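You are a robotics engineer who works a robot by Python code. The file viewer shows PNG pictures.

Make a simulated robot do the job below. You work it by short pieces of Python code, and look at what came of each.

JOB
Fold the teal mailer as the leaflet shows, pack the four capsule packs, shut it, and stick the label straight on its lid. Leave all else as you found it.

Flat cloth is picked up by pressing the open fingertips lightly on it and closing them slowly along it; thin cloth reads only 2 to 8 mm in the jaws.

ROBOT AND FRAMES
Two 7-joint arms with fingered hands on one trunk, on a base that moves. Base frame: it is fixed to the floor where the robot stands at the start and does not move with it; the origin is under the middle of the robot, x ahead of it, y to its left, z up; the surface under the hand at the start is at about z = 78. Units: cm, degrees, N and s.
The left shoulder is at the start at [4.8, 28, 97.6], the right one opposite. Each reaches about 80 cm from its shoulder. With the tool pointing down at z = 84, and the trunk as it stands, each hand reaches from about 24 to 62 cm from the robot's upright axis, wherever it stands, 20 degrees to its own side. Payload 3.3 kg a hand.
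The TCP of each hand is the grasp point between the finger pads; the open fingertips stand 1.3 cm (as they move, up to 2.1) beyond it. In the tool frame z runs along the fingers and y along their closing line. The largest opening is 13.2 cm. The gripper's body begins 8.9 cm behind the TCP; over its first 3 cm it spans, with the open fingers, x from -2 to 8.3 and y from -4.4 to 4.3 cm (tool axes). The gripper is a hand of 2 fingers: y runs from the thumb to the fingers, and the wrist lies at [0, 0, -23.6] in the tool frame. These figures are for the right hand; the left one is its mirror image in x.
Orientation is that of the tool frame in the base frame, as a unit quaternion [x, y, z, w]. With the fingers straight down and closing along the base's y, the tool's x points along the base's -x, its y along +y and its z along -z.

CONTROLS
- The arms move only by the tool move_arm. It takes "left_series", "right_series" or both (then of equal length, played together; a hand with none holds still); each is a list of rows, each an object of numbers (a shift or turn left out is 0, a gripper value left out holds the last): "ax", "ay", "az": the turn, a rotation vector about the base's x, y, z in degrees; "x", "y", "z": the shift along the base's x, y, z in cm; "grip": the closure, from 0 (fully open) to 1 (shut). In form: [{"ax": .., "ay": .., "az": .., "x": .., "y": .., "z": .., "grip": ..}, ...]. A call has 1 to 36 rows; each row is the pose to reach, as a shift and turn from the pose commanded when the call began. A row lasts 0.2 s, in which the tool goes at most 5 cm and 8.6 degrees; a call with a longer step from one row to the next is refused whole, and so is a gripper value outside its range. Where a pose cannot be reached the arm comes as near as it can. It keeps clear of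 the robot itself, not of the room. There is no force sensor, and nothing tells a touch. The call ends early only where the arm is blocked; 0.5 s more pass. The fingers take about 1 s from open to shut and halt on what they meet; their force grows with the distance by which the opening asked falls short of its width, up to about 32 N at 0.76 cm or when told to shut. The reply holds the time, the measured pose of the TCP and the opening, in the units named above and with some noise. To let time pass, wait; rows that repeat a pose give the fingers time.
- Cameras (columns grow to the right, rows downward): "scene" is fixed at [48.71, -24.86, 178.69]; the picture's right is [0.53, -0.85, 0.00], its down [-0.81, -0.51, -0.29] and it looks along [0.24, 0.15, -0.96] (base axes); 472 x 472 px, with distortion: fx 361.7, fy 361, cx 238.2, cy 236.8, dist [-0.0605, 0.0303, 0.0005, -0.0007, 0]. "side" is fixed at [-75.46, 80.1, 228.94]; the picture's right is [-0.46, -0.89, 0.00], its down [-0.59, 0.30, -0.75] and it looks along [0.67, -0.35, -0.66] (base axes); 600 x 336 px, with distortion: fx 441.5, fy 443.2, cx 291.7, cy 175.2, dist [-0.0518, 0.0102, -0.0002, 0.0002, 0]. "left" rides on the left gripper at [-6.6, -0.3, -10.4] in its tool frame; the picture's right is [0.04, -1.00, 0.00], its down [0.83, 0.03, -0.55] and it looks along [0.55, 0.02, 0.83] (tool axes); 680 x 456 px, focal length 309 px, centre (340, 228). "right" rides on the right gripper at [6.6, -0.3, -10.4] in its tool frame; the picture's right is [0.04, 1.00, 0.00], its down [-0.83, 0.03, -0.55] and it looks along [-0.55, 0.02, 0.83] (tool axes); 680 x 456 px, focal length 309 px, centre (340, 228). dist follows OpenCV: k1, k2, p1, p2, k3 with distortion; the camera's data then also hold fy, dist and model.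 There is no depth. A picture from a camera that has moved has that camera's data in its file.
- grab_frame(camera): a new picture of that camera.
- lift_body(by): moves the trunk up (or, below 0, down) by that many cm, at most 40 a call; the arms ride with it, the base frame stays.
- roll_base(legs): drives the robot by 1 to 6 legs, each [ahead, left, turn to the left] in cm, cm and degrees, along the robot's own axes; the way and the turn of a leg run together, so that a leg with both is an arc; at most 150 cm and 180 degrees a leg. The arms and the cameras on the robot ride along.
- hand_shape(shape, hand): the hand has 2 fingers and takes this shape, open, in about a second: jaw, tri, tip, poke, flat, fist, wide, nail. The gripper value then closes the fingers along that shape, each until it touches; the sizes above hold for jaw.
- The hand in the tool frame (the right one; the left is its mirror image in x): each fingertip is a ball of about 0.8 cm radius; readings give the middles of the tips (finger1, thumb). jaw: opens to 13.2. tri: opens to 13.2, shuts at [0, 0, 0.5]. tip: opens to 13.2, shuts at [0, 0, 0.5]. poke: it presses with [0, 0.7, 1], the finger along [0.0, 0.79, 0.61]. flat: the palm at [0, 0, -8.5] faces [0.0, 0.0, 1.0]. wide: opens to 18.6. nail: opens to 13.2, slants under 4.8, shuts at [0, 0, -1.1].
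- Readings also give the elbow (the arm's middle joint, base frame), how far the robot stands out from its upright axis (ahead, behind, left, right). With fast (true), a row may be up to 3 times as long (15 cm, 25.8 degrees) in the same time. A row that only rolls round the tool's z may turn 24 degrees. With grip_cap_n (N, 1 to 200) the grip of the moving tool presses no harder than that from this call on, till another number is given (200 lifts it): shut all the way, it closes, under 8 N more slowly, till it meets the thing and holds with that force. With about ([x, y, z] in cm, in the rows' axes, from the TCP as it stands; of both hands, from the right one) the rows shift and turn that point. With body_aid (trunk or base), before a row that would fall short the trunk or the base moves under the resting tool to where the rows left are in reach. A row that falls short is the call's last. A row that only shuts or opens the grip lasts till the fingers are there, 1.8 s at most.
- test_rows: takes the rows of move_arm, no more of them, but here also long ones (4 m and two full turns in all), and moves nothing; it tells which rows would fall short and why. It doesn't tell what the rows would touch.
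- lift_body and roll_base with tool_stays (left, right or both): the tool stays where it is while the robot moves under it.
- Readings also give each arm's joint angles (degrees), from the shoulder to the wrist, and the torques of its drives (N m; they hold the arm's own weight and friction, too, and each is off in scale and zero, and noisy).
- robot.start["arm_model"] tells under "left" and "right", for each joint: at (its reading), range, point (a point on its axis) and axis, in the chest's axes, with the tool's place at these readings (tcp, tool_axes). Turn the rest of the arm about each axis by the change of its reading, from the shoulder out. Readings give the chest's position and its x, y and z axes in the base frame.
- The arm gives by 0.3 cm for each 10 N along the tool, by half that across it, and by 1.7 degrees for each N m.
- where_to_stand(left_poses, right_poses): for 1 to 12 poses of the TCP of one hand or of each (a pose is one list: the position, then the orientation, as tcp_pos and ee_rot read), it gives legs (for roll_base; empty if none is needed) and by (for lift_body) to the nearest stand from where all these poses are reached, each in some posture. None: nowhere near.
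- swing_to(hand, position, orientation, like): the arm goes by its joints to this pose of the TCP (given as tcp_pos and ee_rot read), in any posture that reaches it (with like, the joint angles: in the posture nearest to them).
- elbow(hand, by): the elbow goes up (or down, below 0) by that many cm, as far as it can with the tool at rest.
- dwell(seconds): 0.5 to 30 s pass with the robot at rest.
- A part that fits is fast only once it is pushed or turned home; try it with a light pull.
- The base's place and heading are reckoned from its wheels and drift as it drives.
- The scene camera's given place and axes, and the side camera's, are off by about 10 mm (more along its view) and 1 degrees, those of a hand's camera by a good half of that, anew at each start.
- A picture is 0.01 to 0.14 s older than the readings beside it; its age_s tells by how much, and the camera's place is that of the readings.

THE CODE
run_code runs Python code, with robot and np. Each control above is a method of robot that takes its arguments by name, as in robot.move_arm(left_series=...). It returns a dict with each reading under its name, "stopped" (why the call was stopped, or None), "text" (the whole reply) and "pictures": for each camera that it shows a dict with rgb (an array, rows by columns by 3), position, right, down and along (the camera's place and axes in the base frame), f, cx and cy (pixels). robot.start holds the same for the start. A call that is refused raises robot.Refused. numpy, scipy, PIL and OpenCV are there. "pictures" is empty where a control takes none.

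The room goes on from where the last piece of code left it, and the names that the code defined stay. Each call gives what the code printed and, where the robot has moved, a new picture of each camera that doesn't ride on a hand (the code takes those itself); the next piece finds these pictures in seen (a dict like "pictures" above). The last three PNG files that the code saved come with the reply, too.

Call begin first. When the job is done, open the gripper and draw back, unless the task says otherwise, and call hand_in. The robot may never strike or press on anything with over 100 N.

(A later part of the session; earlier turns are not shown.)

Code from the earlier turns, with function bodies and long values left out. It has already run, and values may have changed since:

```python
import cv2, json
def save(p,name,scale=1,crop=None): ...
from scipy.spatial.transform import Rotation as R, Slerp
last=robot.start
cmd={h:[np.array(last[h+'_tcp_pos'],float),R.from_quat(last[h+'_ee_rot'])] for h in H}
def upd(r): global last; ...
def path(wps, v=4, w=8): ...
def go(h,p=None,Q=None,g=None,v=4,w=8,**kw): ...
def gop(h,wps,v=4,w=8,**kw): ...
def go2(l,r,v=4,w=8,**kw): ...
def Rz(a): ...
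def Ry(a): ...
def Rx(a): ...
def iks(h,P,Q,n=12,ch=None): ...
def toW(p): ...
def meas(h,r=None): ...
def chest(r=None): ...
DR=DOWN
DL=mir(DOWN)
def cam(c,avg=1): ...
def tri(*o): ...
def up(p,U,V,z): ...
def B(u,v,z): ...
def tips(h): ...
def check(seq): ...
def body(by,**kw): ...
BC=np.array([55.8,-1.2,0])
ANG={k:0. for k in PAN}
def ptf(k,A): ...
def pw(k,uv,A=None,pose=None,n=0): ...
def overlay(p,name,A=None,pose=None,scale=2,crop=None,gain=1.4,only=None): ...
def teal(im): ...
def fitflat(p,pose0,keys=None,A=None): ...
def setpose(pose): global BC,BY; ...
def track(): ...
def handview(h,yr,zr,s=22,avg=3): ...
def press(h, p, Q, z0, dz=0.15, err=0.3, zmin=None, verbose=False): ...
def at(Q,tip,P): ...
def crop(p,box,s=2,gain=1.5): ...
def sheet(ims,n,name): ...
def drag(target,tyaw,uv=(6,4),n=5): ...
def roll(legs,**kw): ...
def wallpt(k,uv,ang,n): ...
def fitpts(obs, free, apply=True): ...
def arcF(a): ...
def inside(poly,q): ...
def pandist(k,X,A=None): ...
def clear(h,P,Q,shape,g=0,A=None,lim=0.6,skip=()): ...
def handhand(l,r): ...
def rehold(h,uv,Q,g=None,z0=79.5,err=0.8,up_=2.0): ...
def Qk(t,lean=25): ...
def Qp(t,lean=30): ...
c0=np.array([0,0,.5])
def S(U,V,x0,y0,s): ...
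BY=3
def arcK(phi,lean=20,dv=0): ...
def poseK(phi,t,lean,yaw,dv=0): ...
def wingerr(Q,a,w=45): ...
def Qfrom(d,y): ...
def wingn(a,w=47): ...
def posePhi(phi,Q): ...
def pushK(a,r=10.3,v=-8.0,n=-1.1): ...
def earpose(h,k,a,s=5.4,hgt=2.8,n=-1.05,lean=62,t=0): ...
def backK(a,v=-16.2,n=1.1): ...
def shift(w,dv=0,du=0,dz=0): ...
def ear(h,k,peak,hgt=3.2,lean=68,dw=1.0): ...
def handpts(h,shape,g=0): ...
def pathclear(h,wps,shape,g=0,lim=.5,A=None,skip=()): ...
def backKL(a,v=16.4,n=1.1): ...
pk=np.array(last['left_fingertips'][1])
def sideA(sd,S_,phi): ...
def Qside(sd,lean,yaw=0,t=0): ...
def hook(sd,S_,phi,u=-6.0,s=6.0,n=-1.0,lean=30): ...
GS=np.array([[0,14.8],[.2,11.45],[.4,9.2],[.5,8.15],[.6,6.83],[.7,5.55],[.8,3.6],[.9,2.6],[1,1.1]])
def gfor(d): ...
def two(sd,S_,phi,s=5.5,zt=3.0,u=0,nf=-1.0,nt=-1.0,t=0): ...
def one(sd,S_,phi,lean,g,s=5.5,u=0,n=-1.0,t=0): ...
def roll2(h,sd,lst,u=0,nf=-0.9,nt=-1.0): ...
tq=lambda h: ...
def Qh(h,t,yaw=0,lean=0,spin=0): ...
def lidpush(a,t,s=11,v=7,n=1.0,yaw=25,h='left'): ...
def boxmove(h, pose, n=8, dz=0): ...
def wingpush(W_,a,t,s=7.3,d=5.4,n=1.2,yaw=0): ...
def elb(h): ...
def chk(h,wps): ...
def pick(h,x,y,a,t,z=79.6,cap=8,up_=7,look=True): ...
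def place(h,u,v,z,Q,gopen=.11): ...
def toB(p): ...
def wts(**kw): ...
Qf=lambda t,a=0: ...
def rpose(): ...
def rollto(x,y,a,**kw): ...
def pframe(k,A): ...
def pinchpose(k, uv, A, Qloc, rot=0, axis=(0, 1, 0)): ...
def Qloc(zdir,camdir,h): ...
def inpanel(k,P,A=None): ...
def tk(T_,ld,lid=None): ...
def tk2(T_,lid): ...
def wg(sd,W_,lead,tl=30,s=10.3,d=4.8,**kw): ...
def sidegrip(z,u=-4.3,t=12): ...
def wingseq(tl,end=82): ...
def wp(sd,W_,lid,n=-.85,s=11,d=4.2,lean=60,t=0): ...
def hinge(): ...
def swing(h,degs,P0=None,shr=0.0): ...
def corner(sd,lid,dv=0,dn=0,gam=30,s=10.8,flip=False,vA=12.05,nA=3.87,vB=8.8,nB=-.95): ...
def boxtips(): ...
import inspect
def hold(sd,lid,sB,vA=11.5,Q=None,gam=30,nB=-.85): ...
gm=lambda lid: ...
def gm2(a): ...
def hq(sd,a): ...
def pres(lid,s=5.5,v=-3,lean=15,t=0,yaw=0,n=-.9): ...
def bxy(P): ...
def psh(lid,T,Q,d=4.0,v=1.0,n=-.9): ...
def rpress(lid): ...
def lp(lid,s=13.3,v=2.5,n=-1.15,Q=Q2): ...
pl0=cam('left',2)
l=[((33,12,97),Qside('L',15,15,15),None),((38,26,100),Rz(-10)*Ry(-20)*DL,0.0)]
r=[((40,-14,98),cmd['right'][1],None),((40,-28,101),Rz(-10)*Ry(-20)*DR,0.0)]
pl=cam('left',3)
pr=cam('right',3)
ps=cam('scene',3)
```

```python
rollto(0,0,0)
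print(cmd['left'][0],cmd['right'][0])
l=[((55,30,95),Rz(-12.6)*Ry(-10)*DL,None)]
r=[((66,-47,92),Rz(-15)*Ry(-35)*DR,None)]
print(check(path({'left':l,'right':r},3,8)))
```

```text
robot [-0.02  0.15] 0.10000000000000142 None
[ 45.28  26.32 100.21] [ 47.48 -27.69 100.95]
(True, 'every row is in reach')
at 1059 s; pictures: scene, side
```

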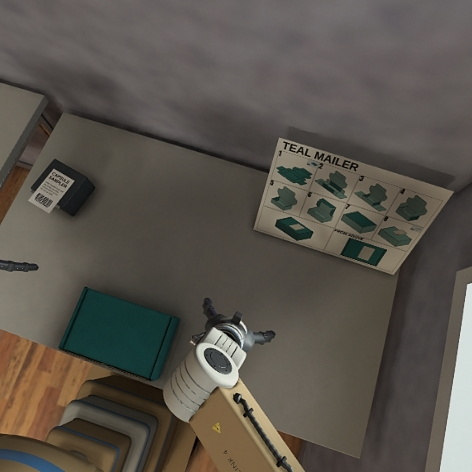

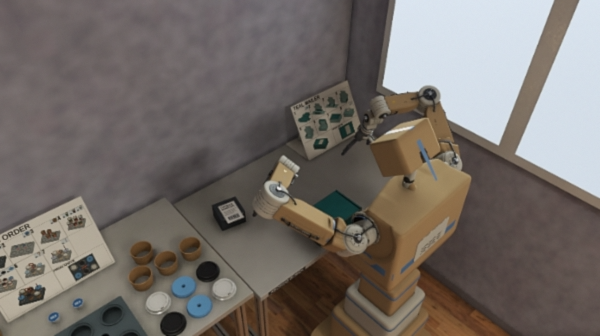

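```python
r=[((63,-44,93),Rz(-18)*Ry(-30)*DR,None)]
print(elb('right'),elb('left'))
go2(l,r,v=3)
print(elb('right'),elb('left'))
pl=cam('left',4); pr=cam('right',4)
pl_a=pl
save(crop(pl,(0,0,680,456),2,1.3),'l.png'); save(crop(pr,(140,0,560,330),3,1.3),'r.png')
```

```text
[ 24.  -41.6 132.3] [ 22.3  43.8 132.8]
left at [55.27 29.84 95.12] err [ 0.27 -0.16  0.12] rot err 0.2 open 13.11 j [113, 20, -127, 60, -65, 27, 30]
right at [ 63.08 -43.88  93.07] err [0.08 0.12 0.07] rot err 0.3 open 13.21 j [106, 32, -126, 54, -51, 5, 47]
[ 28.  -41.3 123.7] [ 29.3  36.  127.4]
at 1061 s; pictures: scene, side, l.png, r.png
```

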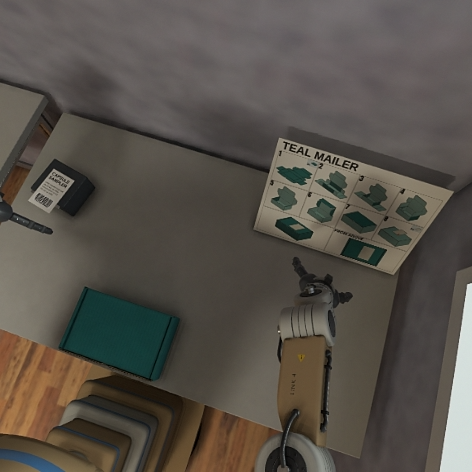

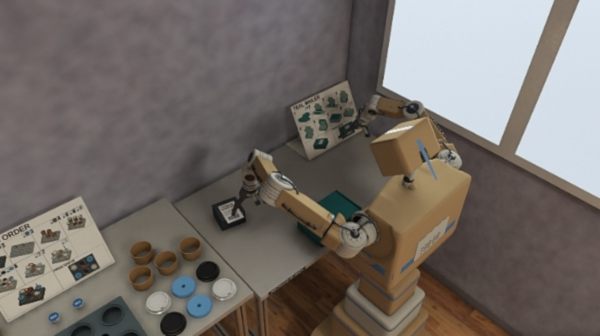

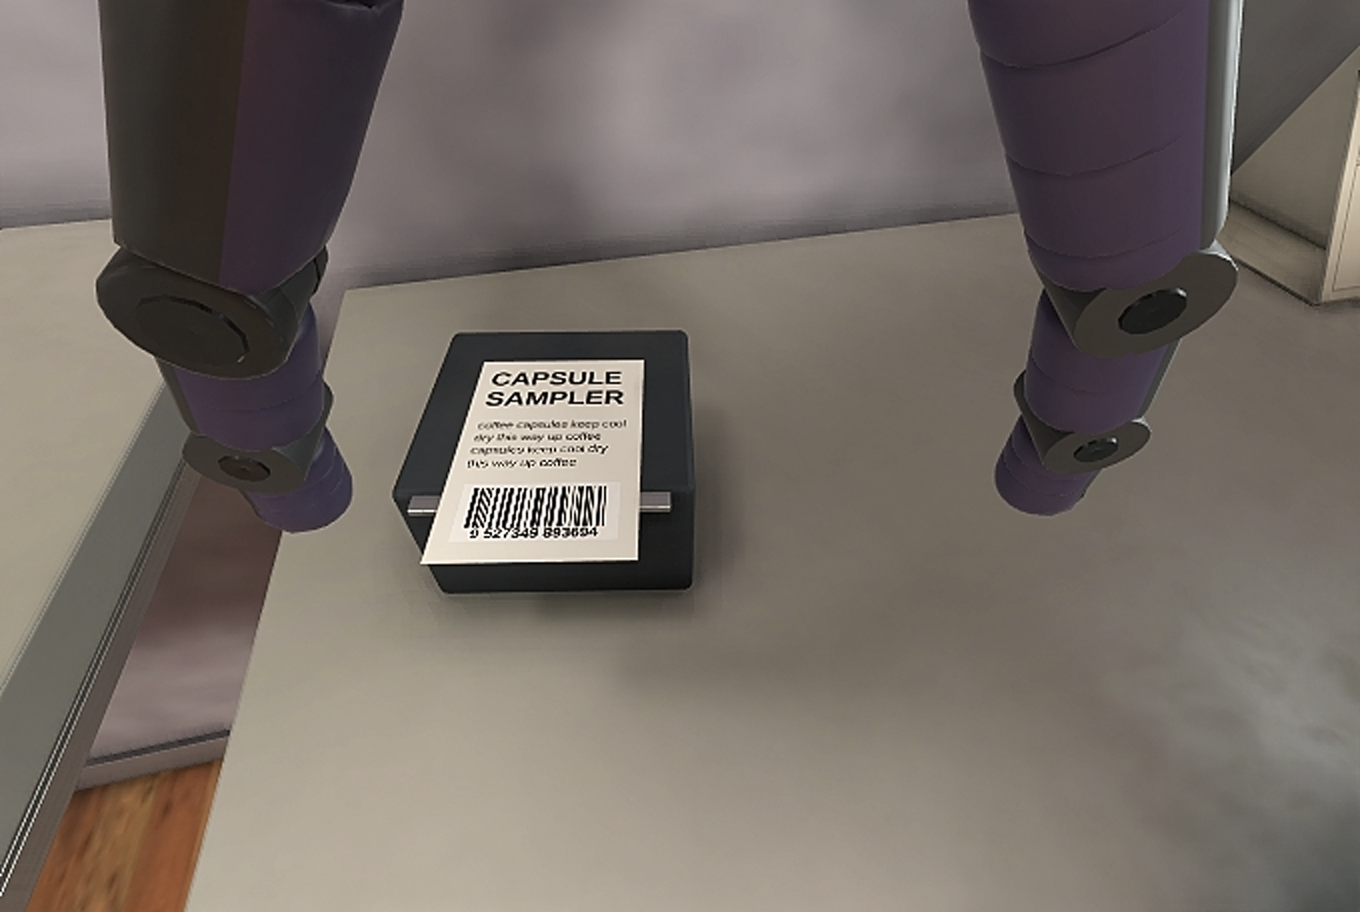

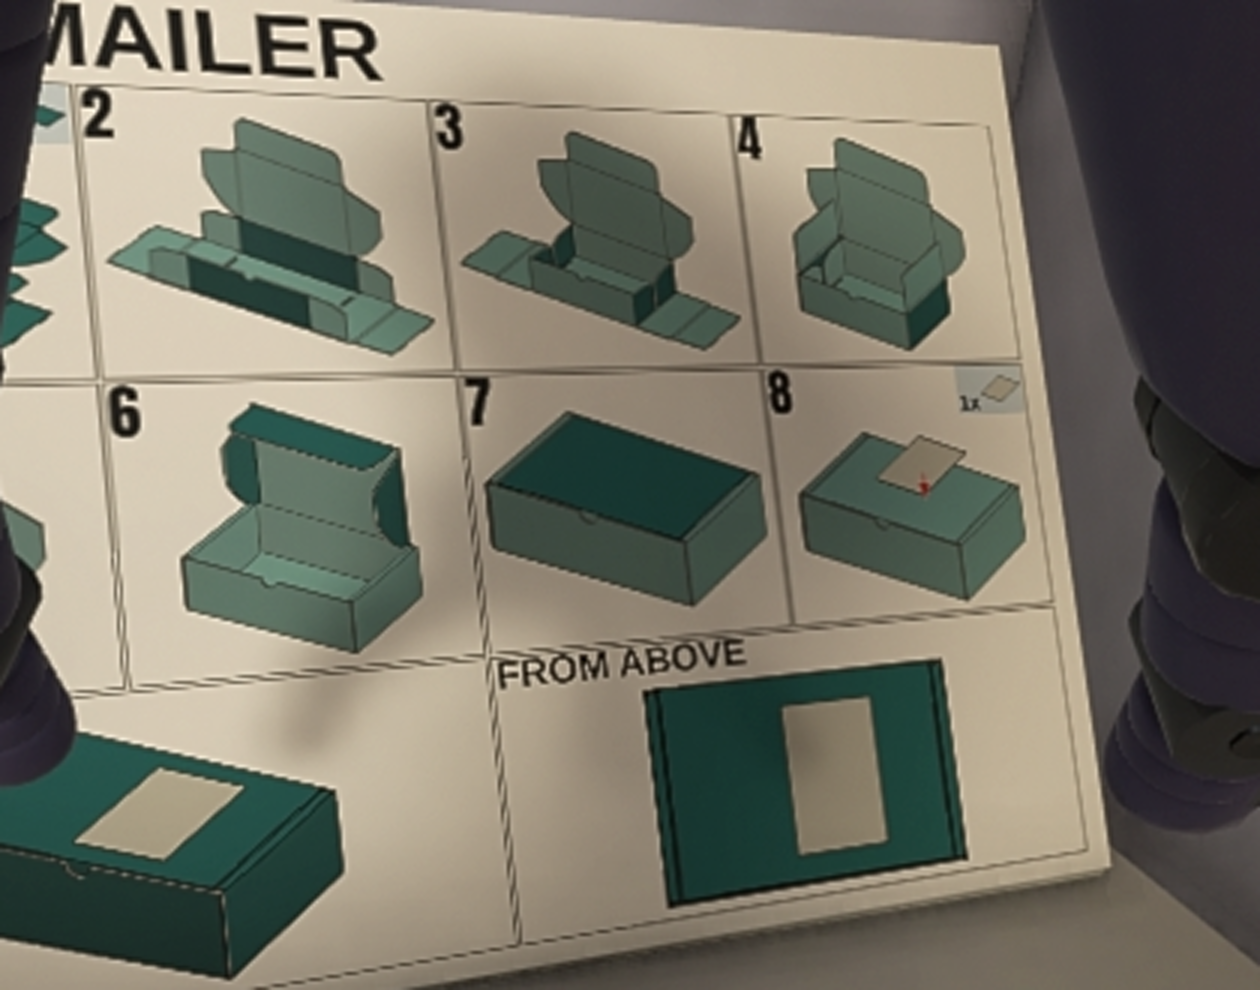

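```python
Hm=cv2.getPerspectiveTransform(np.float32([(645,691),(942,659),(967,858),(668,907)]),np.float32([(8.1,12.45),(8.1,-12.45),(-8.1,-12.45),(-8.1,12.45)]))
lab=cv2.perspectiveTransform(np.float32([[(781,706),(870,696),(888,841),(799,856)]]),Hm)[0]; print(lab,lab.mean(0))
go('right',(45,-30,100),Rz(0)*Ry(-20)*DR,v=4)
for w in [((54,30,86),Rz(15)*Ry(-45)*DL,None),((56,24,87),Rz(35)*Ry(-45)*DL,None),((52,35,86),Rz(-12)*Ry(-50)*DL,None)]:
    print(chk('left',[w]),pathclear('left',[w],'jaw',0,lim=2))
```

```text
[[ 5.8   1.81]
 [ 5.77 -5.74]
 [-5.79 -5.78]
 [-5.87  1.75]] [-0.02 -1.99]
right at [ 44.97 -29.88 100.01] err [-0.03  0.12  0.01] rot err 0.3 open 13.21 j [126, 44, -114, 113, -73, 4, 68]
True {}
True {}
True {}
at 1063 s; pictures: scene, side
```

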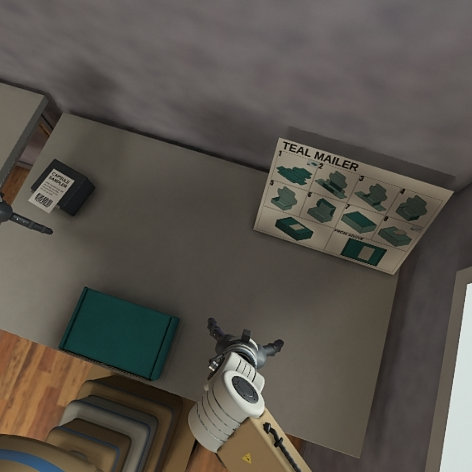

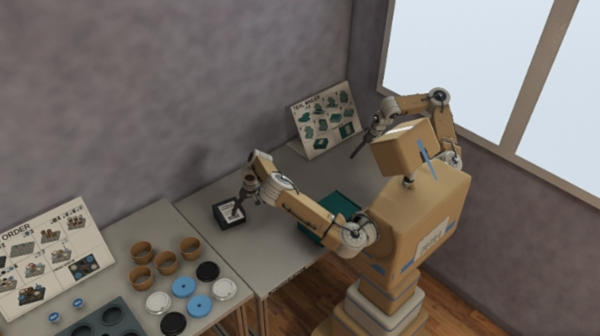

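```python
gop('left',[((51,34,92),Rz(-12)*Ry(-35)*DL,None),((52,34,83.5),Rz(-12)*Ry(-50)*DL,None)],v=3)
print(elb('left'))
pl_b=cam('left',4); print(pl_b['position'])
gop('left',[((53,28,88),Rz(10)*Ry(-45)*DL,None),((56,23,87),Rz(40)*Ry(-48)*DL,None)],v=3)
pl_c=cam('left',4); print(pl_c['position'])
save(crop(pl_b,(160,60,520,300),4,1.6),'l.png'); save(crop(pl_c,(160,60,520,300),4,1.6),'r.png')
```

```text
left at [52.18 34.09 83.34] err [ 0.18  0.09 -0.16] rot err 0.3 open 13.11 j [86, 60, -124, 105, -2, -30, 10]
[ 18.7  52.2 115.6]
[40.47 36.58 85.02]
left at [56.11 22.72 86.93] err [ 0.11 -0.28 -0.07] rot err 0.3 open 13.11 j [90, -1, -112, 63, -84, -38, 111]
[46.85 15.31 89.  ]
at 1068 s; pictures: scene, side, l.png, r.png
```

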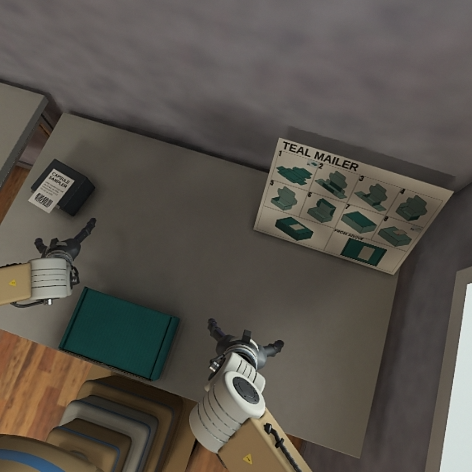

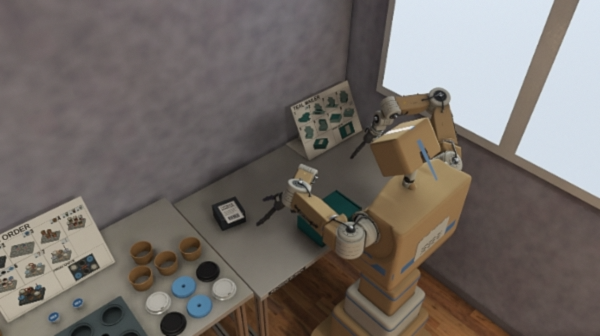

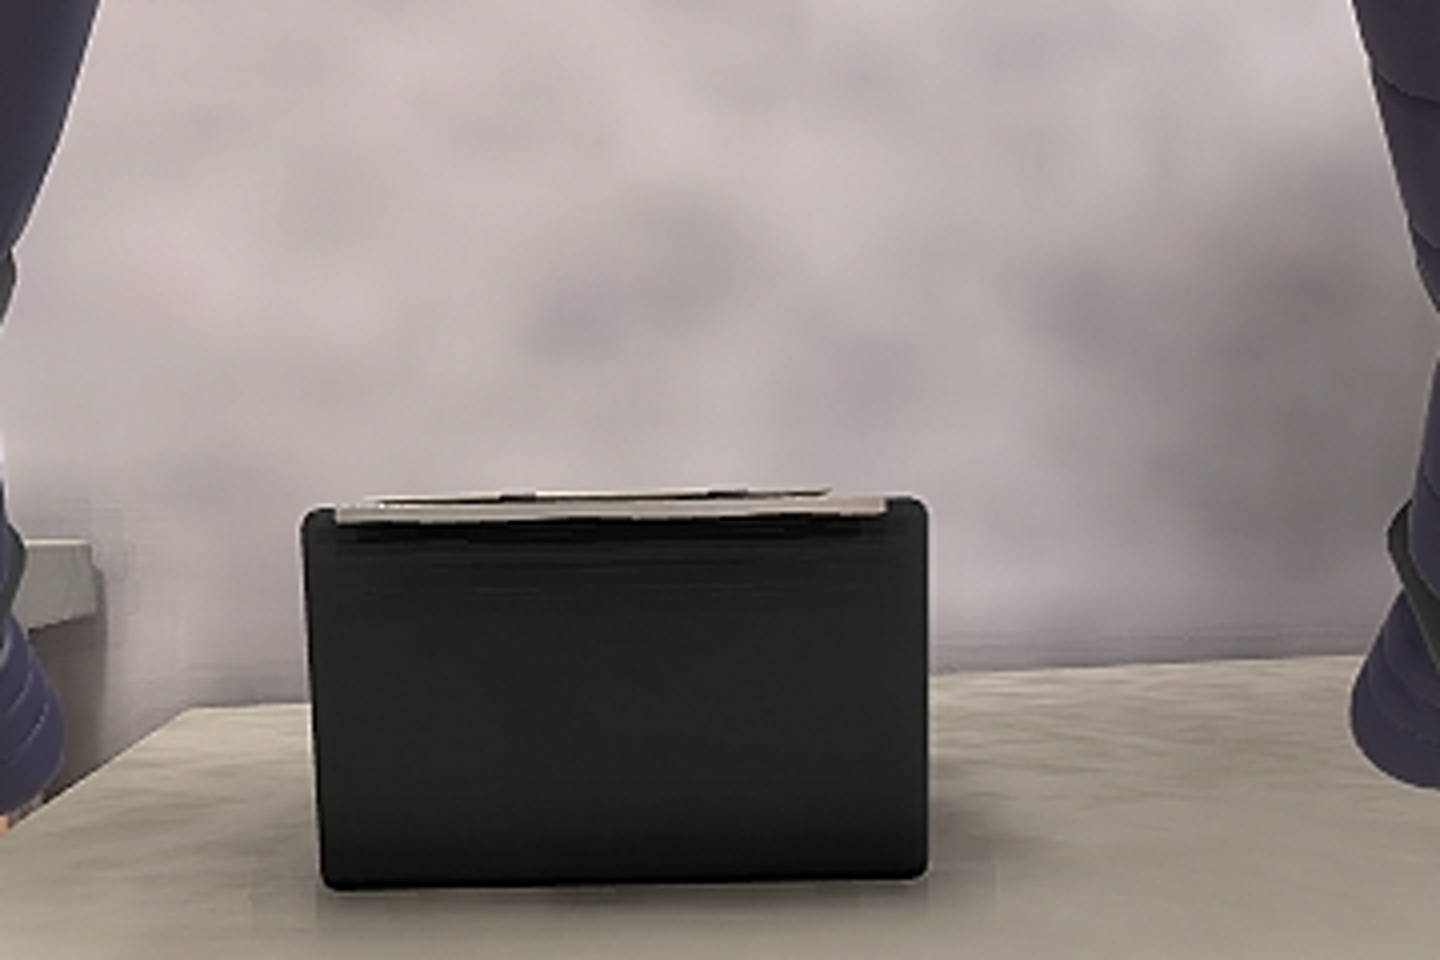

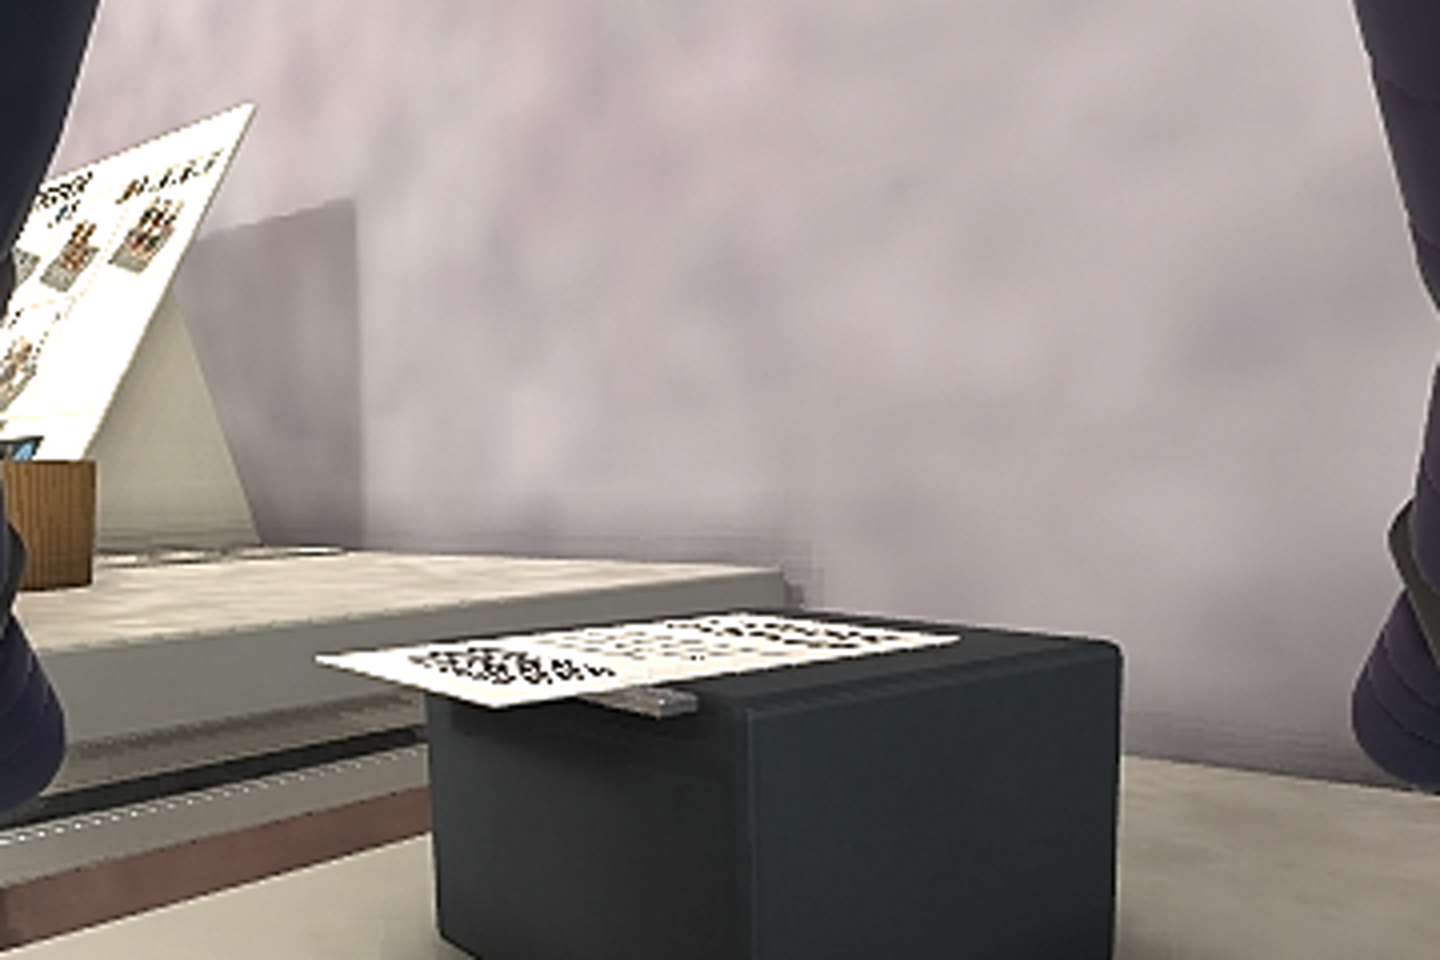

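```python
c4=lambda U,V:S(U,V,160,60,4)
NL=tri((pl_a,421,564),(pl_b,*c4(365,497)),(pl_c,*c4(314,657)))
NR=tri((pl_a,638,560),(pl_b,*c4(832,490)),(pl_c,*c4(497,707)))
FR=tri((pl_a,644,360),(pl_c,*c4(965,637)))
FL=tri((pl_a,485,362),(pl_c,*c4(745,615)))
bar=tri((pl_a,671,508),(pl_b,*c4(886,499)),(pl_c,*c4(661,704)))
dfr=tri((pl_b,*c4(929,499)),(pl_c,*c4(750,712)),(pl_a,695,493))
for n_,x in zip('NL NR FR FL bar dfr'.split(),(NL,NR,FR,FL,bar,dfr)): print(n_,x)
print(np.linalg.norm(NL[0]-NR[0]),np.linalg.norm(FR[0]-NR[0]),np.linalg.norm(FL[0]-NL[0]))
print([np.round(up(pl_a,U,V,85.4),2) for U,V in ((421,564),(638,560),(644,360),(485,362))])
print(c0,pk,GS)
```

```text
NL (array([61.26, 37.61, 85.65]), np.float64(0.1))
NR (array([59.68, 30.26, 85.57]), np.float64(0.1))
FR (array([70.73, 27.79, 85.63]), np.float64(0.07))
FL (array([72.55, 35.17, 85.55]), np.float64(0.09))
bar (array([61.73, 28.57, 85.47]), np.float64(0.09))
dfr (array([62.42, 27.41, 85.38]), np.float64(0.18))
7.523416338637205 11.326750971776546 11.55326562436274
[array([61.43, 37.8 , 85.4 ]), array([59.75, 30.34, 85.4 ]), array([70.94, 27.79, 85.4 ]), array([72.63, 35.24, 85.4 ])]
[0.  0.  0.5] [-0.04  0.21  0.52] [[ 0.   14.8 ]
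 [ 0.2  11.45]
 [ 0.4   9.2 ]
 [ 0.5   8.15]
 [ 0.6   6.83]
 [ 0.7   5.55]
 [ 0.8   3.6 ]
 [ 0.9   2.6 ]
 [ 1.    1.1 ]]
at 1068 s; pictures: none, as the robot has not moved
```

```python
LN=(NL[0]+NR[0])/2; LN[2]=85.55; LYAW=-12.4
def Qp(yaw,pitch,upy=1):
    # tool z along yaw, pitched down; closing line upright; upy=1: finger1 above
    Q0=R.from_matrix(np.c_[np.cross([0,0,upy],[1,0,0]),[0,0,upy],[1,0,0]])
    return Rz(yaw)*Ry(pitch)*Q0
print(Qp(0,20).apply([0,0,1]))
ANG.update(lid=90,T=88,K=91)
for upy in (1,-1):
    for al in (10,14,18,22):
        Qq=Qp(BY,al,upy); far=B(5.72,-2,86.1); tip=far-10.5*Qq.apply([0,0,1])
        print(upy,al,np.round(tip,1),clear('left',tip-Qq.apply(c0),Qq,'jaw',1,lim=.8),clear('left',tip-Qq.apply(c0),Qq,'jaw',.9,lim=.5))
    for be in (0,10,20):
        Qq=Qp(LYAW,be,upy); tip=LN+Rz(LYAW).apply([1,0,0])
        print('pick',upy,be,clear('left',tip-Qq.apply(c0),Qq,'jaw',.75,lim=4))
```

```text
[ 0.94  0.   -0.34]
1 10 [31.7 -2.1 87.9] {'F:thprox': 0.5, 'F:thmid': -1.1, 'lid:thmid': -0.9, 'lid:thdist': -0.1, 'lid:thdistTIP': 0.3, 'T:thmid': -0.9, 'T:thdist': 0.6} {'F:thmid': -0.9, 'lid:thmid': -1.1, 'lid:thdist': -0.7, 'lid:thdistTIP': -0.3, 'T:thmid': -1.0, 'T:thdist': 0.2}
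1 14 [31.9 -2.1 88.6] {'F:thprox': 0.5, 'F:thmid': -0.5, 'lid:thmid': -0.1, 'lid:thdist': 0.8, 'T:thmid': -0.1} {'F:thmid': -0.8, 'lid:thmid': -0.5, 'lid:thdist': 0.1, 'lid:thdistTIP': 0.4, 'T:thmid': -0.5}
1 18 [32.1 -2.1 89.3] {'F:thprox': 0.7, 'F:thmid': 0.4, 'lid:thmid': 0.7, 'T:thmid': 0.7} {'F:thmid': 0.0, 'lid:thmid': 0.4, 'T:thmid': 0.4}
1 22 [32.3 -2.1 90. ] {} {}
pick 1 0 {'table:thprox': 1.3, 'table:thmid': 1.8, 'table:thdist': 3.6, 'table:palm': 2.8, 'table:wrist2': 2.5}
pick 1 10 {'table:thprox': 2.3, 'table:thmid': 2.6, 'table:thdist': 3.9}
pick 1 20 {'table:thprox': 3.4, 'table:thmid': 3.5}
-1 10 [31.7 -2.1 87.9] {'F:f1prox': 0.3, 'F:f1mid': -1.0, 'lid:f1mid': -1.1, 'lid:f1dist': -0.5, 'lid:f1distTIP': 0.2, 'T:f1mid': -0.8, 'T:f1dist': 0.7} {'F:f1mid': -1.1, 'lid:f1mid': -0.7, 'lid:f1dist': -0.8, 'lid:f1distTIP': -0.5, 'T:f1mid': -1.0, 'T:f1dist': 0.5}
-1 14 [31.9 -2.1 88.6] {'F:f1prox': 0.3, 'F:f1mid': -0.7, 'lid:f1mid': -0.4, 'lid:f1dist': 0.3, 'T:f1mid': -0.4} {'F:f1mid': -1.1, 'lid:f1mid': -0.9, 'lid:f1dist': -0.3, 'lid:f1distTIP': 0.3, 'T:f1mid': -0.8}
-1 18 [32.1 -2.1 89.3] {'F:f1prox': 0.8, 'F:f1mid': 0.3, 'lid:f1mid': 0.5, 'T:f1mid': 0.5} {'F:f1mid': -0.2, 'lid:f1mid': 0.0, 'T:f1mid': 0.1}
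-1 22 [32.3 -2.1 90. ] {} {}
pick -1 0 {'table:f1prox': 1.7, 'table:f1mid': 2.0, 'table:f1dist': 3.3, 'table:palm': 2.8, 'table:wrist2': 2.5}
pick -1 10 {'table:f1prox': 2.6, 'table:f1mid': 2.7, 'table:f1dist': 3.5}
pick -1 20 {'table:f1prox': 3.7, 'table:f1mid': 3.5, 'table:f1dist': 3.9}
at 1068 s; pictures: none, as the robot has not moved
```

```python
gop('left',[((52,26,93),Rz(15)*Ry(-40)*DL,None),((48,32,95),Rz(-12)*Ry(-40)*DL,None)],v=3)
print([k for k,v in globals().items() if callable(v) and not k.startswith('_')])
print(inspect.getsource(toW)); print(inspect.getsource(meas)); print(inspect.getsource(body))
print(robot.start['arm_model']['left'])
```

```text
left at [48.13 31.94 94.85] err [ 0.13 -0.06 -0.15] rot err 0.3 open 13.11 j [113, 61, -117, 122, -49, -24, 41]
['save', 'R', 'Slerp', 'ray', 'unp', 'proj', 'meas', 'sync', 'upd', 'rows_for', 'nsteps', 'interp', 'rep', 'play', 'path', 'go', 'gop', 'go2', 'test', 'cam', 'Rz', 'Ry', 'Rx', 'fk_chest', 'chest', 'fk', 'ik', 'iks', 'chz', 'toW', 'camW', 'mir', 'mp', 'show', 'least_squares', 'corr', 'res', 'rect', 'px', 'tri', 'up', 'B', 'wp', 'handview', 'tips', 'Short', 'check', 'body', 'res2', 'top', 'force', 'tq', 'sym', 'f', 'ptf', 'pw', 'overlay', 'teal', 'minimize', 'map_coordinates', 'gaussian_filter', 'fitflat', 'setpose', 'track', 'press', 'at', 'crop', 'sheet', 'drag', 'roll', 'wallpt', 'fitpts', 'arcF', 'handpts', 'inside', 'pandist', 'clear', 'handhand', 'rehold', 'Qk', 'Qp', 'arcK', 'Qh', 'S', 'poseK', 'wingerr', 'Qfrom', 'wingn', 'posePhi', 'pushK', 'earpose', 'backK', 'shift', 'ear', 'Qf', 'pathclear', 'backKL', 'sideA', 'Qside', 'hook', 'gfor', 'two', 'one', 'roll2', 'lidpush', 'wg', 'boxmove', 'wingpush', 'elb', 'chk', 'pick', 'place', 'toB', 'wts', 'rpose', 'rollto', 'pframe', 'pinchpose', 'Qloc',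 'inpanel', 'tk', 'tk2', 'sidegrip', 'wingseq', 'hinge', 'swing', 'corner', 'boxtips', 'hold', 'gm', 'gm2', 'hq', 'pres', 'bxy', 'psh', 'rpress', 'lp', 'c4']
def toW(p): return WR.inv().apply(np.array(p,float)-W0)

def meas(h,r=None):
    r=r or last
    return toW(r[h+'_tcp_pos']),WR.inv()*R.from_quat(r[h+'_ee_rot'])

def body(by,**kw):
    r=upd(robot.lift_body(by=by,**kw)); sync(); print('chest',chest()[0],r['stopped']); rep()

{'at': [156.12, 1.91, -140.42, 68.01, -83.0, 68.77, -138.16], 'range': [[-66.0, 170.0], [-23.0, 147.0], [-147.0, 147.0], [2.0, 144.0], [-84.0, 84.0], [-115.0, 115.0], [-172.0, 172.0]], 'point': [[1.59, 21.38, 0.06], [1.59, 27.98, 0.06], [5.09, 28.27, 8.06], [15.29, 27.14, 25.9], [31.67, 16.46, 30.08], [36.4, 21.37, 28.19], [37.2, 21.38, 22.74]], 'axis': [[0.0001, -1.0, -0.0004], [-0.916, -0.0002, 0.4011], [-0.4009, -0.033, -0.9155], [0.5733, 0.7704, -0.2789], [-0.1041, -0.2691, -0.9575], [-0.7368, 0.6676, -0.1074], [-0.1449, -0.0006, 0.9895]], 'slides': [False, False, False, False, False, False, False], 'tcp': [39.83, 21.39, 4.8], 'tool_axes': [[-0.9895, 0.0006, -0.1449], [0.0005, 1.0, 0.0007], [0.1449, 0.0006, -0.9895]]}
at 1070 s; pictures: scene, side
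```

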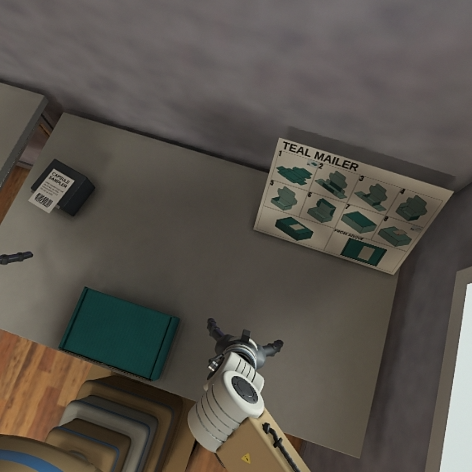

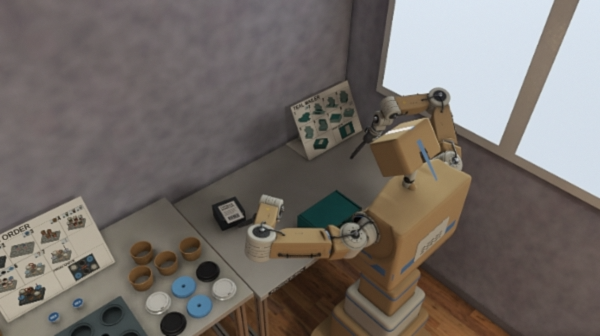

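```python
print(chest(), rpose(), last['trunk travel left (down, up)'], last['stands out'])
```

```text
(array([  0.9 ,   0.08, 118.6 ]), array([[ 1.  , -0.  ,  0.03],
       [ 0.  ,  1.  ,  0.  ],
       [-0.03, -0.  ,  1.  ]])) [-0.05  0.15  0.1 ] [-46.7, 29.3] [51.5, 29.9, 59.4, 53.2]
at 1070 s; pictures: none, as the robot has not moved
```

```python
c_,C_=chest()
def chat(x,y,a,dz=0): return (np.array([x,y,118.6+dz])+Rz(a).apply([.95,0,0]),Rz(a).as_matrix()@C_)
def placepose(al,upy,yaw=0):
    Qq=Qp(BY,al,upy); far=B(5.72,-2,86.1); return far-10.5*Qq.apply([0,0,1])-Qq.apply(c0),Qq
import time
t_=time.time()
for upy in (1,-1):
    o=iks('left',LN+Rz(LYAW).apply([.5,0,0]),Qp(LYAW,10,upy),n=8); print('pick',upy,[(round(m),np.round(q).tolist(),np.round(e).tolist()) for m,q,e in o[:2]])
for X in ((-15,-10,0,0),(-15,-20,0,0),(-20,-10,0,0),(-20,-20,0,0),(-15,-20,15,0),(-15,-30,25,0),(-20,-10,0,-10),(-15,-20,15,-10)):
    ch=chat(*X); s=str(X)
    for upy in (1,-1):
        o=iks('left',*placepose(20,upy),n=5,ch=ch); s+='\n   %d '%upy+str([(round(m),np.round(q).tolist(),np.round(e).tolist()) for m,q,e in o[:1]])
    Qr=Qside('R',25,20,35); o=iks('right',B(4.7,-2,87.6),Qr,n=5,ch=ch); s+='\n   R '+str([(round(m),np.round(q).tolist(),np.round(e).tolist()) for m,q,e in o[:1]])
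    print(s)
print(time.time()-t_)
```

```text
pick 1 [(49, [16.0, 26.0, -12.0, 77.0, -11.0, -3.0, 28.0], [12.0, 41.0, 94.0]), (49, [16.0, 26.0, -12.0, 77.0, -11.0, -3.0, 28.0], [12.0, 41.0, 94.0])]
pick -1 [(52, [34.0, 45.0, -63.0, 76.0, 21.0, -5.0, -120.0], [15.0, 47.0, 100.0]), (52, [34.0, 45.0, -63.0, 76.0, 21.0, -5.0, -120.0], [15.0, 47.0, 100.0])]
(-15, -10, 0, 0)
   1 [(8, [0.0, -15.0, -46.0, 108.0, 58.0, -28.0, -31.0], [-11.0, 9.0, 91.0])]
   -1 [(0, [-7.0, -23.0, -37.0, 109.0, 46.0, -24.0, 143.0], [-14.0, 5.0, 92.0])]
   R [(9, [53.0, -14.0, -50.0, 60.0, -19.0, -66.0, -4.0], [10.0, -29.0, 103.0])]
(-15, -20, 0, 0)
   1 [(23, [-3.0, 1.0, -36.0, 121.0, 48.0, -39.0, -23.0], [-12.0, 7.0, 89.0])]
   -1 [(0, [-13.0, -23.0, -14.0, 122.0, 21.0, -36.0, 147.0], [-16.0, -4.0, 92.0])]
   R []
(-20, -10, 0, 0)
   1 [(21, [78.0, 10.0, -126.0, 100.0, 34.0, -89.0, 92.0], [10.0, 21.0, 110.0])]
   -1 [(26, [74.0, 10.0, -104.0, 99.0, -45.0, -89.0, -30.0], [10.0, 20.0, 109.0])]
   R [(2, [61.0, -21.0, -43.0, 36.0, -12.0, -54.0, -16.0], [6.0, -26.0, 107.0])]
(-20, -20, 0, 0)
   1 [(27, [8.0, 4.0, -37.0, 111.0, 45.0, -43.0, -12.0], [-12.0, 8.0, 90.0])]
   -1 [(0, [30.0, 23.0, -73.0, 109.0, 68.0, -54.0, -172.0], [-3.0, 17.0, 95.0])]
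   R []
(-15, -20, 15, 0)
   1 [(31, [20.0, 8.0, -61.0, 106.0, 47.0, -47.0, 1.0], [-10.0, 12.0, 91.0])]
   -1 [(14, [94.0, 3.0, -133.0, 108.0, -25.0, -79.0, -24.0], [8.0, 15.0, 118.0])]
   R [(10, [54.0, -13.0, -52.0, 57.0, -7.0, -72.0, -2.0], [15.0, -32.0, 103.0])]
(-15, -30, 25, 0)
   1 [(32, [19.0, 9.0, -38.0, 101.0, 5.0, -42.0, 16.0], [-16.0, 3.0, 92.0])]
   -1 [(43, [51.0, 27.0, -86.0, 101.0, 21.0, -47.0, -124.0], [-10.0, 15.0, 101.0])]
   R [(0, [66.0, -23.0, -53.0, 27.0, -7.0, -61.0, 8.0], [15.0, -32.0, 109.0])]
(-20, -10, 0, -10)
   1 [(19, [72.0, 18.0, -91.0, 113.0, -2.0, -96.0, 93.0], [9.0, 25.0, 99.0])]
   -1 [(19, [67.0, 17.0, -81.0, 113.0, -22.0, -96.0, -76.0], [9.0, 24.0, 97.0])]
   R [(2, [67.0, -21.0, -34.0, 46.0, -23.0, -69.0, -12.0], [8.0, -26.0, 100.0])]
(-15, -20, 15, -10)
   1 [(24, [76.0, 24.0, -102.0, 120.0, 21.0, -82.0, 75.0], [3.0, 23.0, 100.0])]
   -1 [(26, [72.0, 20.0, -80.0, 118.0, -53.0, -82.0, -50.0], [4.0, 22.0, 100.0])]
   R [(8, [65.0, -15.0, -40.0, 60.0, -39.0, -82.0, 18.0], [17.0, -31.0, 98.0])]
6.406157493591309
at 1070 s; pictures: none, as the robot has not moved
```

```python
pose_now=(BC[0],BC[1],BY); ch=chat(0,0,0)
for P_ in ((44,-2,-50),(44,-2,-70),(44,-4,-85)):
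    setpose(P_); s=str(P_)
    for upy in (1,-1):
        o=iks('left',*placepose(20,upy),n=6,ch=ch); s+='\n   %d '%upy+str([(round(m),np.round(q).tolist(),np.round(e).tolist()) for m,q,e in o[:1]])
        s+=str(handhand((*placepose(20,upy),'jaw',1),(B(4.7,-2,87.6),Rz(P_[2]+70)*Ry(-15)*Rx(15)*DR,'jaw',1)))
    print(s)
setpose(pose_now)
def turnpose(P_,z=83.0,gap=0.0):
    c=np.array([P_[0],P_[1],0]); Rr=Rz(P_[2])
    Ql_=Rr*Ry(-15)*DL; Qr_=Rr*Ry(5)*DR
    return (c+Rr.apply([-9.15-gap,8.5,z])-Ql_.apply(c0),Ql_,None),(c+Rr.apply([9.0+gap,-8.5,z])-Qr_.apply(c0),Qr_,None)
T_=[turnpose(np.array(pose_now)*(1-t)+np.array([44,-2,-65])*t) for t in np.linspace(0,1,9)]
for h,i in (('left',0),('right',1)):
    print(h,[ [(round(m),np.round(q).tolist()) for m,q,e in iks(h,T_[k][i][0],T_[k][i][1],n=4,ch=ch)[:1]] for k in (0,4,8)])
    print(clear(h,T_[0][i][0],T_[0][i][1],'jaw',1,lim=.6))
```

```text
(44, -2, -50)
   1 [(23, [15.0, 26.0, -45.0, 121.0, -17.0, -36.0, 35.0], [10.0, 39.0, 93.0])](4.2, 'f1distTIP', 'f1mid')
   -1 [(23, [29.0, 34.0, -67.0, 121.0, -1.0, -35.0, -138.0], [15.0, 42.0, 96.0])](4.3, 'thdistTIP', 'f1mid')
(44, -2, -70)
   1 [(37, [29.0, 32.0, -43.0, 107.0, -41.0, -8.0, 45.0], [16.0, 42.0, 97.0])](4.2, 'f1distTIP', 'f1mid')
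   -1 [(36, [43.0, 40.0, -65.0, 108.0, -23.0, -4.0, -128.0], [19.0, 45.0, 101.0])](4.3, 'thdistTIP', 'f1mid')
(44, -4, -85)
   1 [(29, [42.0, 26.0, -45.0, 87.0, -55.0, 10.0, 36.0], [22.0, 39.0, 99.0])](4.2, 'f1distTIP', 'f1mid')
   -1 [(43, [58.0, 35.0, -77.0, 91.0, -28.0, 18.0, -129.0], [24.0, 43.0, 105.0])](4.3, 'thdistTIP', 'f1mid')
left [[], [(0, [80.0, 20.0, -87.0, 110.0, -84.0, -24.0, 56.0])], [(2, [45.0, -10.0, -30.0, 68.0, 71.0, -113.0, 169.0])]]
{'F:thmid': 0.3, 'F:thdist': 0.3, 'F:thdistTIP': 0.1, 'F:f1mid': 0.2, 'F:f1dist': 0.2, 'F:f1distTIP': 0.1, 'T:thdistTIP': 0.6, 'T:f1distTIP': 0.5}
right [[], [(0, [88.0, 7.0, -94.0, 63.0, -84.0, 4.0, 88.0])], []]
{'K:thmid': 0.2, 'K:thdist': 0.3, 'K:thdistTIP': 0.2, 'K:f1mid': 0.1, 'K:f1dist': 0.3, 'K:f1distTIP': 0.2, 'lid:thmid': 0.4, 'lid:f1mid': 0.3, 'eKR:thmid': 0.5, 'SR:thmid': 0.4, 'PR:thmid': 0.5, 'IR:thmid': 0.5, 'WR:thmid': 0.5}
at 1070 s; pictures: none, as the robot has not moved
```

```python
rollto(-6,0,0)
l=[((34,22,98),Rz(0)*Ry(-20)*DL,1.0)]; r=[((46,-18,98),Rz(0)*Ry(-10)*DR,1.0)]
go2(l,r,v=3,grip_cap_n=12)
upd(robot.dwell(seconds=3))
pl=cam('left',2); pr=cam('right',2); ps=cam('scene',2)
overlay(pl,'l.png',gain=1.5,scale=1.5,only=['lid','F','SL','SR']); overlay(pr,'r.png',gain=1.5,scale=1.5,only=['lid','F','SL','SR']); overlay(ps,'s.png',scale=5,crop=(30,270,210,400),gain=1.9,only=['lid','F','SL','SR'])
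def turnpose(P_,z=83.8,gap=0.0,yr=None):
    c=np.array([P_[0],P_[1],0]); Rr=Rz(P_[2])
    Ql_=Rr*Ry(-12)*DL; Qr_=Rz(P_[2]*.75)*DR
    return (c+Rr.apply([-9.15-gap,8.5,z])-Ql_.apply(c0),Ql_,None),(c+Rr.apply([9.2+gap,-8.5,z])-Qr_.apply(c0),Qr_,None)
P1=np.array([43,-2,-65.])
T_=[turnpose(pose_now,z=91,gap=1.2),turnpose(pose_now,gap=1.2)]+[turnpose(np.array(pose_now)*(1-t)+P1*t) for t in np.linspace(0,1,12)]
print(chk('left',[a for a,b in T_])); print(chk('right',[b for a,b in T_]))
```

```text
robot [-6.27 -0.12] 0.10000000000000142 None
left at [34.04 21.84 97.97] err [ 0.04 -0.16 -0.03] rot err 0.2 open 9.47 j [126, 30, -113, 126, -70, 1, 94]
right at [ 45.98 -18.15  98.11] err [-0.02 -0.15  0.11] rot err 0.3 open 8.29 j [116, 11, -116, 69, -73, 21, 59]
True
right hand would fall short: row 3, 4, 5, 6 (row 3: the arm would meet the robot's body; short by 2.6 cm and 2.0 degrees; another posture of the arm reaches the last pose; with body_aid the robot looks for a place from which the r
at 1079 s; pictures: scene, side, l.png, r.png, s.png
```

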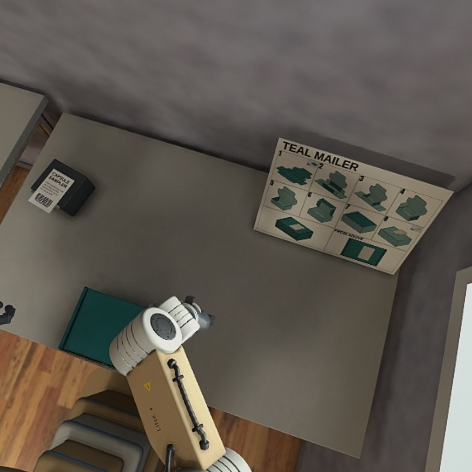

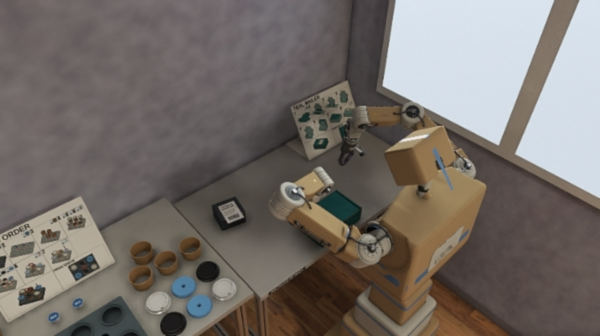

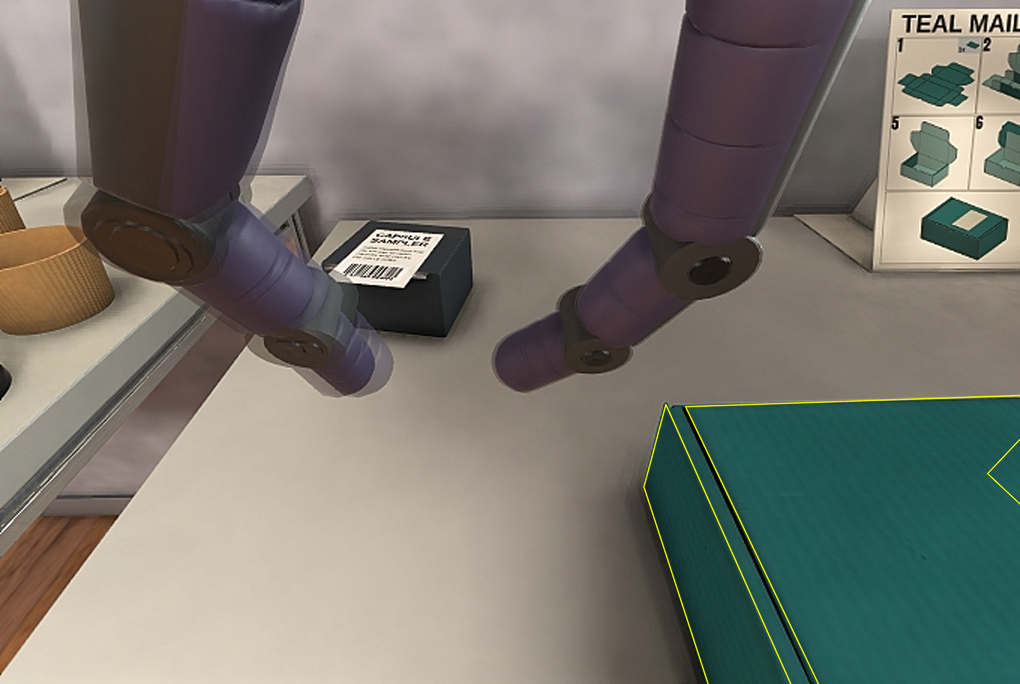

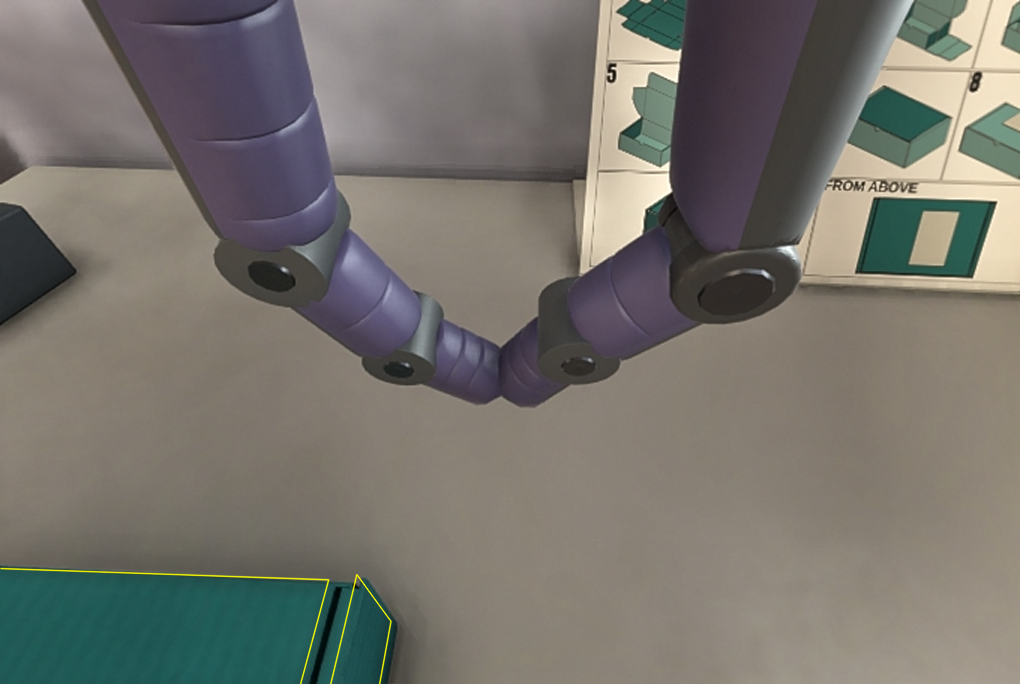

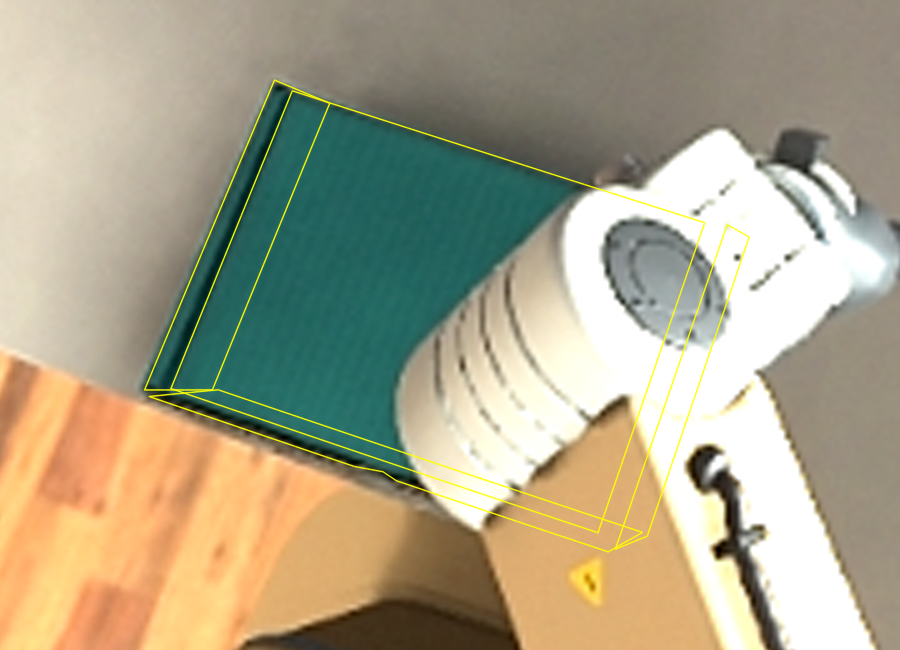

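```python
rollto(-2,0,0)
print(last['left_opening'],last['right_opening'])
print(chk('left',[a for a,b in T_])); print(chk('right',[b for a,b in T_]))
print([handhand((a[0],a[1],'jaw',1),(b[0],b[1],'jaw',1))[0] for a,b in T_])
print(pathclear('left',[a for a,b in T_[:2]],'jaw',1,lim=.8),pathclear('right',[b for a,b in T_[:2]],'jaw',1,lim=.8))
```

```text
robot [-1.56  0.21] 0.0 None
0.02 0.01
True
True
[18.0, 18.0, 16.3, 16.5, 16.6, 16.8, 16.9, 17.1, 17.2, 17.4, 17.6, 17.8, 17.9, 18.1]
{} {}
at 1081 s; pictures: scene, side
```

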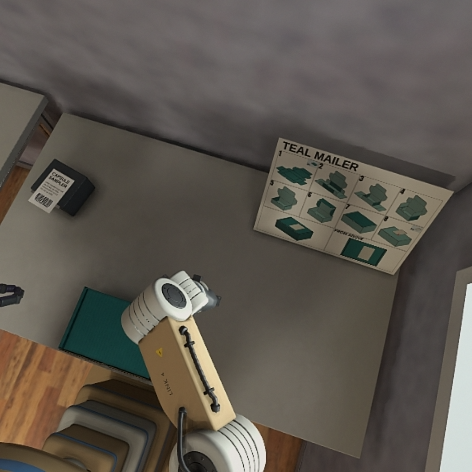

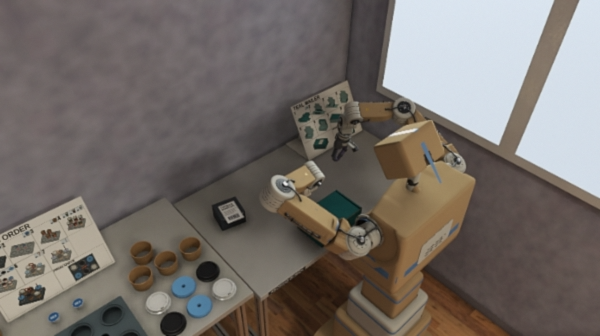

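```python
go2([a for a,b in T_[:2]],[b for a,b in T_[:2]],v=2.5)
pl=cam('left',1); pr=cam('right',1)
overlay(pl,'l0.png',gain=1.5,scale=1.2,only=['lid','F','SL','SR'])
go2([a for a,b in T_[2:8]],[b for a,b in T_[2:8]],v=0.8,w=3)
setpose(np.array(pose_now)*(1-5/11)+P1*5/11)
pl=cam('left',1); pr=cam('right',1); ps=cam('scene',2)
overlay(pl,'l.png',gain=1.5,scale=1.5,only=['lid','F','SL','SR']); overlay(ps,'s.png',scale=5,crop=(30,250,210,400),gain=1.9,only=['lid','F','SL','SR'])
```

```text
left at [25.65  8.46 84.17] err [-0.1   0.16 -0.12] rot err 0.2 open 0.02 j [106, -7, -115, 126, -68, -12, 130]
right at [46.83 -8.48 84.36] err [ 0.01 -0.06  0.06] rot err 0.1 open 0.01 j [98, -12, -126, 44, -66, 30, 61]
left at [35.31 11.01 84.26] err [-0.1   0.02 -0.03] rot err 0.2 open 0.02 j [107, 11, -121, 112, -54, -8, 70]
right at [ 43.46 -12.81  84.19] err [ 0.21  0.04 -0.11] rot err 0.1 open 0.01 j [97, 5, -111, 70, -72, 12, 88]
at 1088 s; pictures: scene, side, l0.png, l.png, s.png
```

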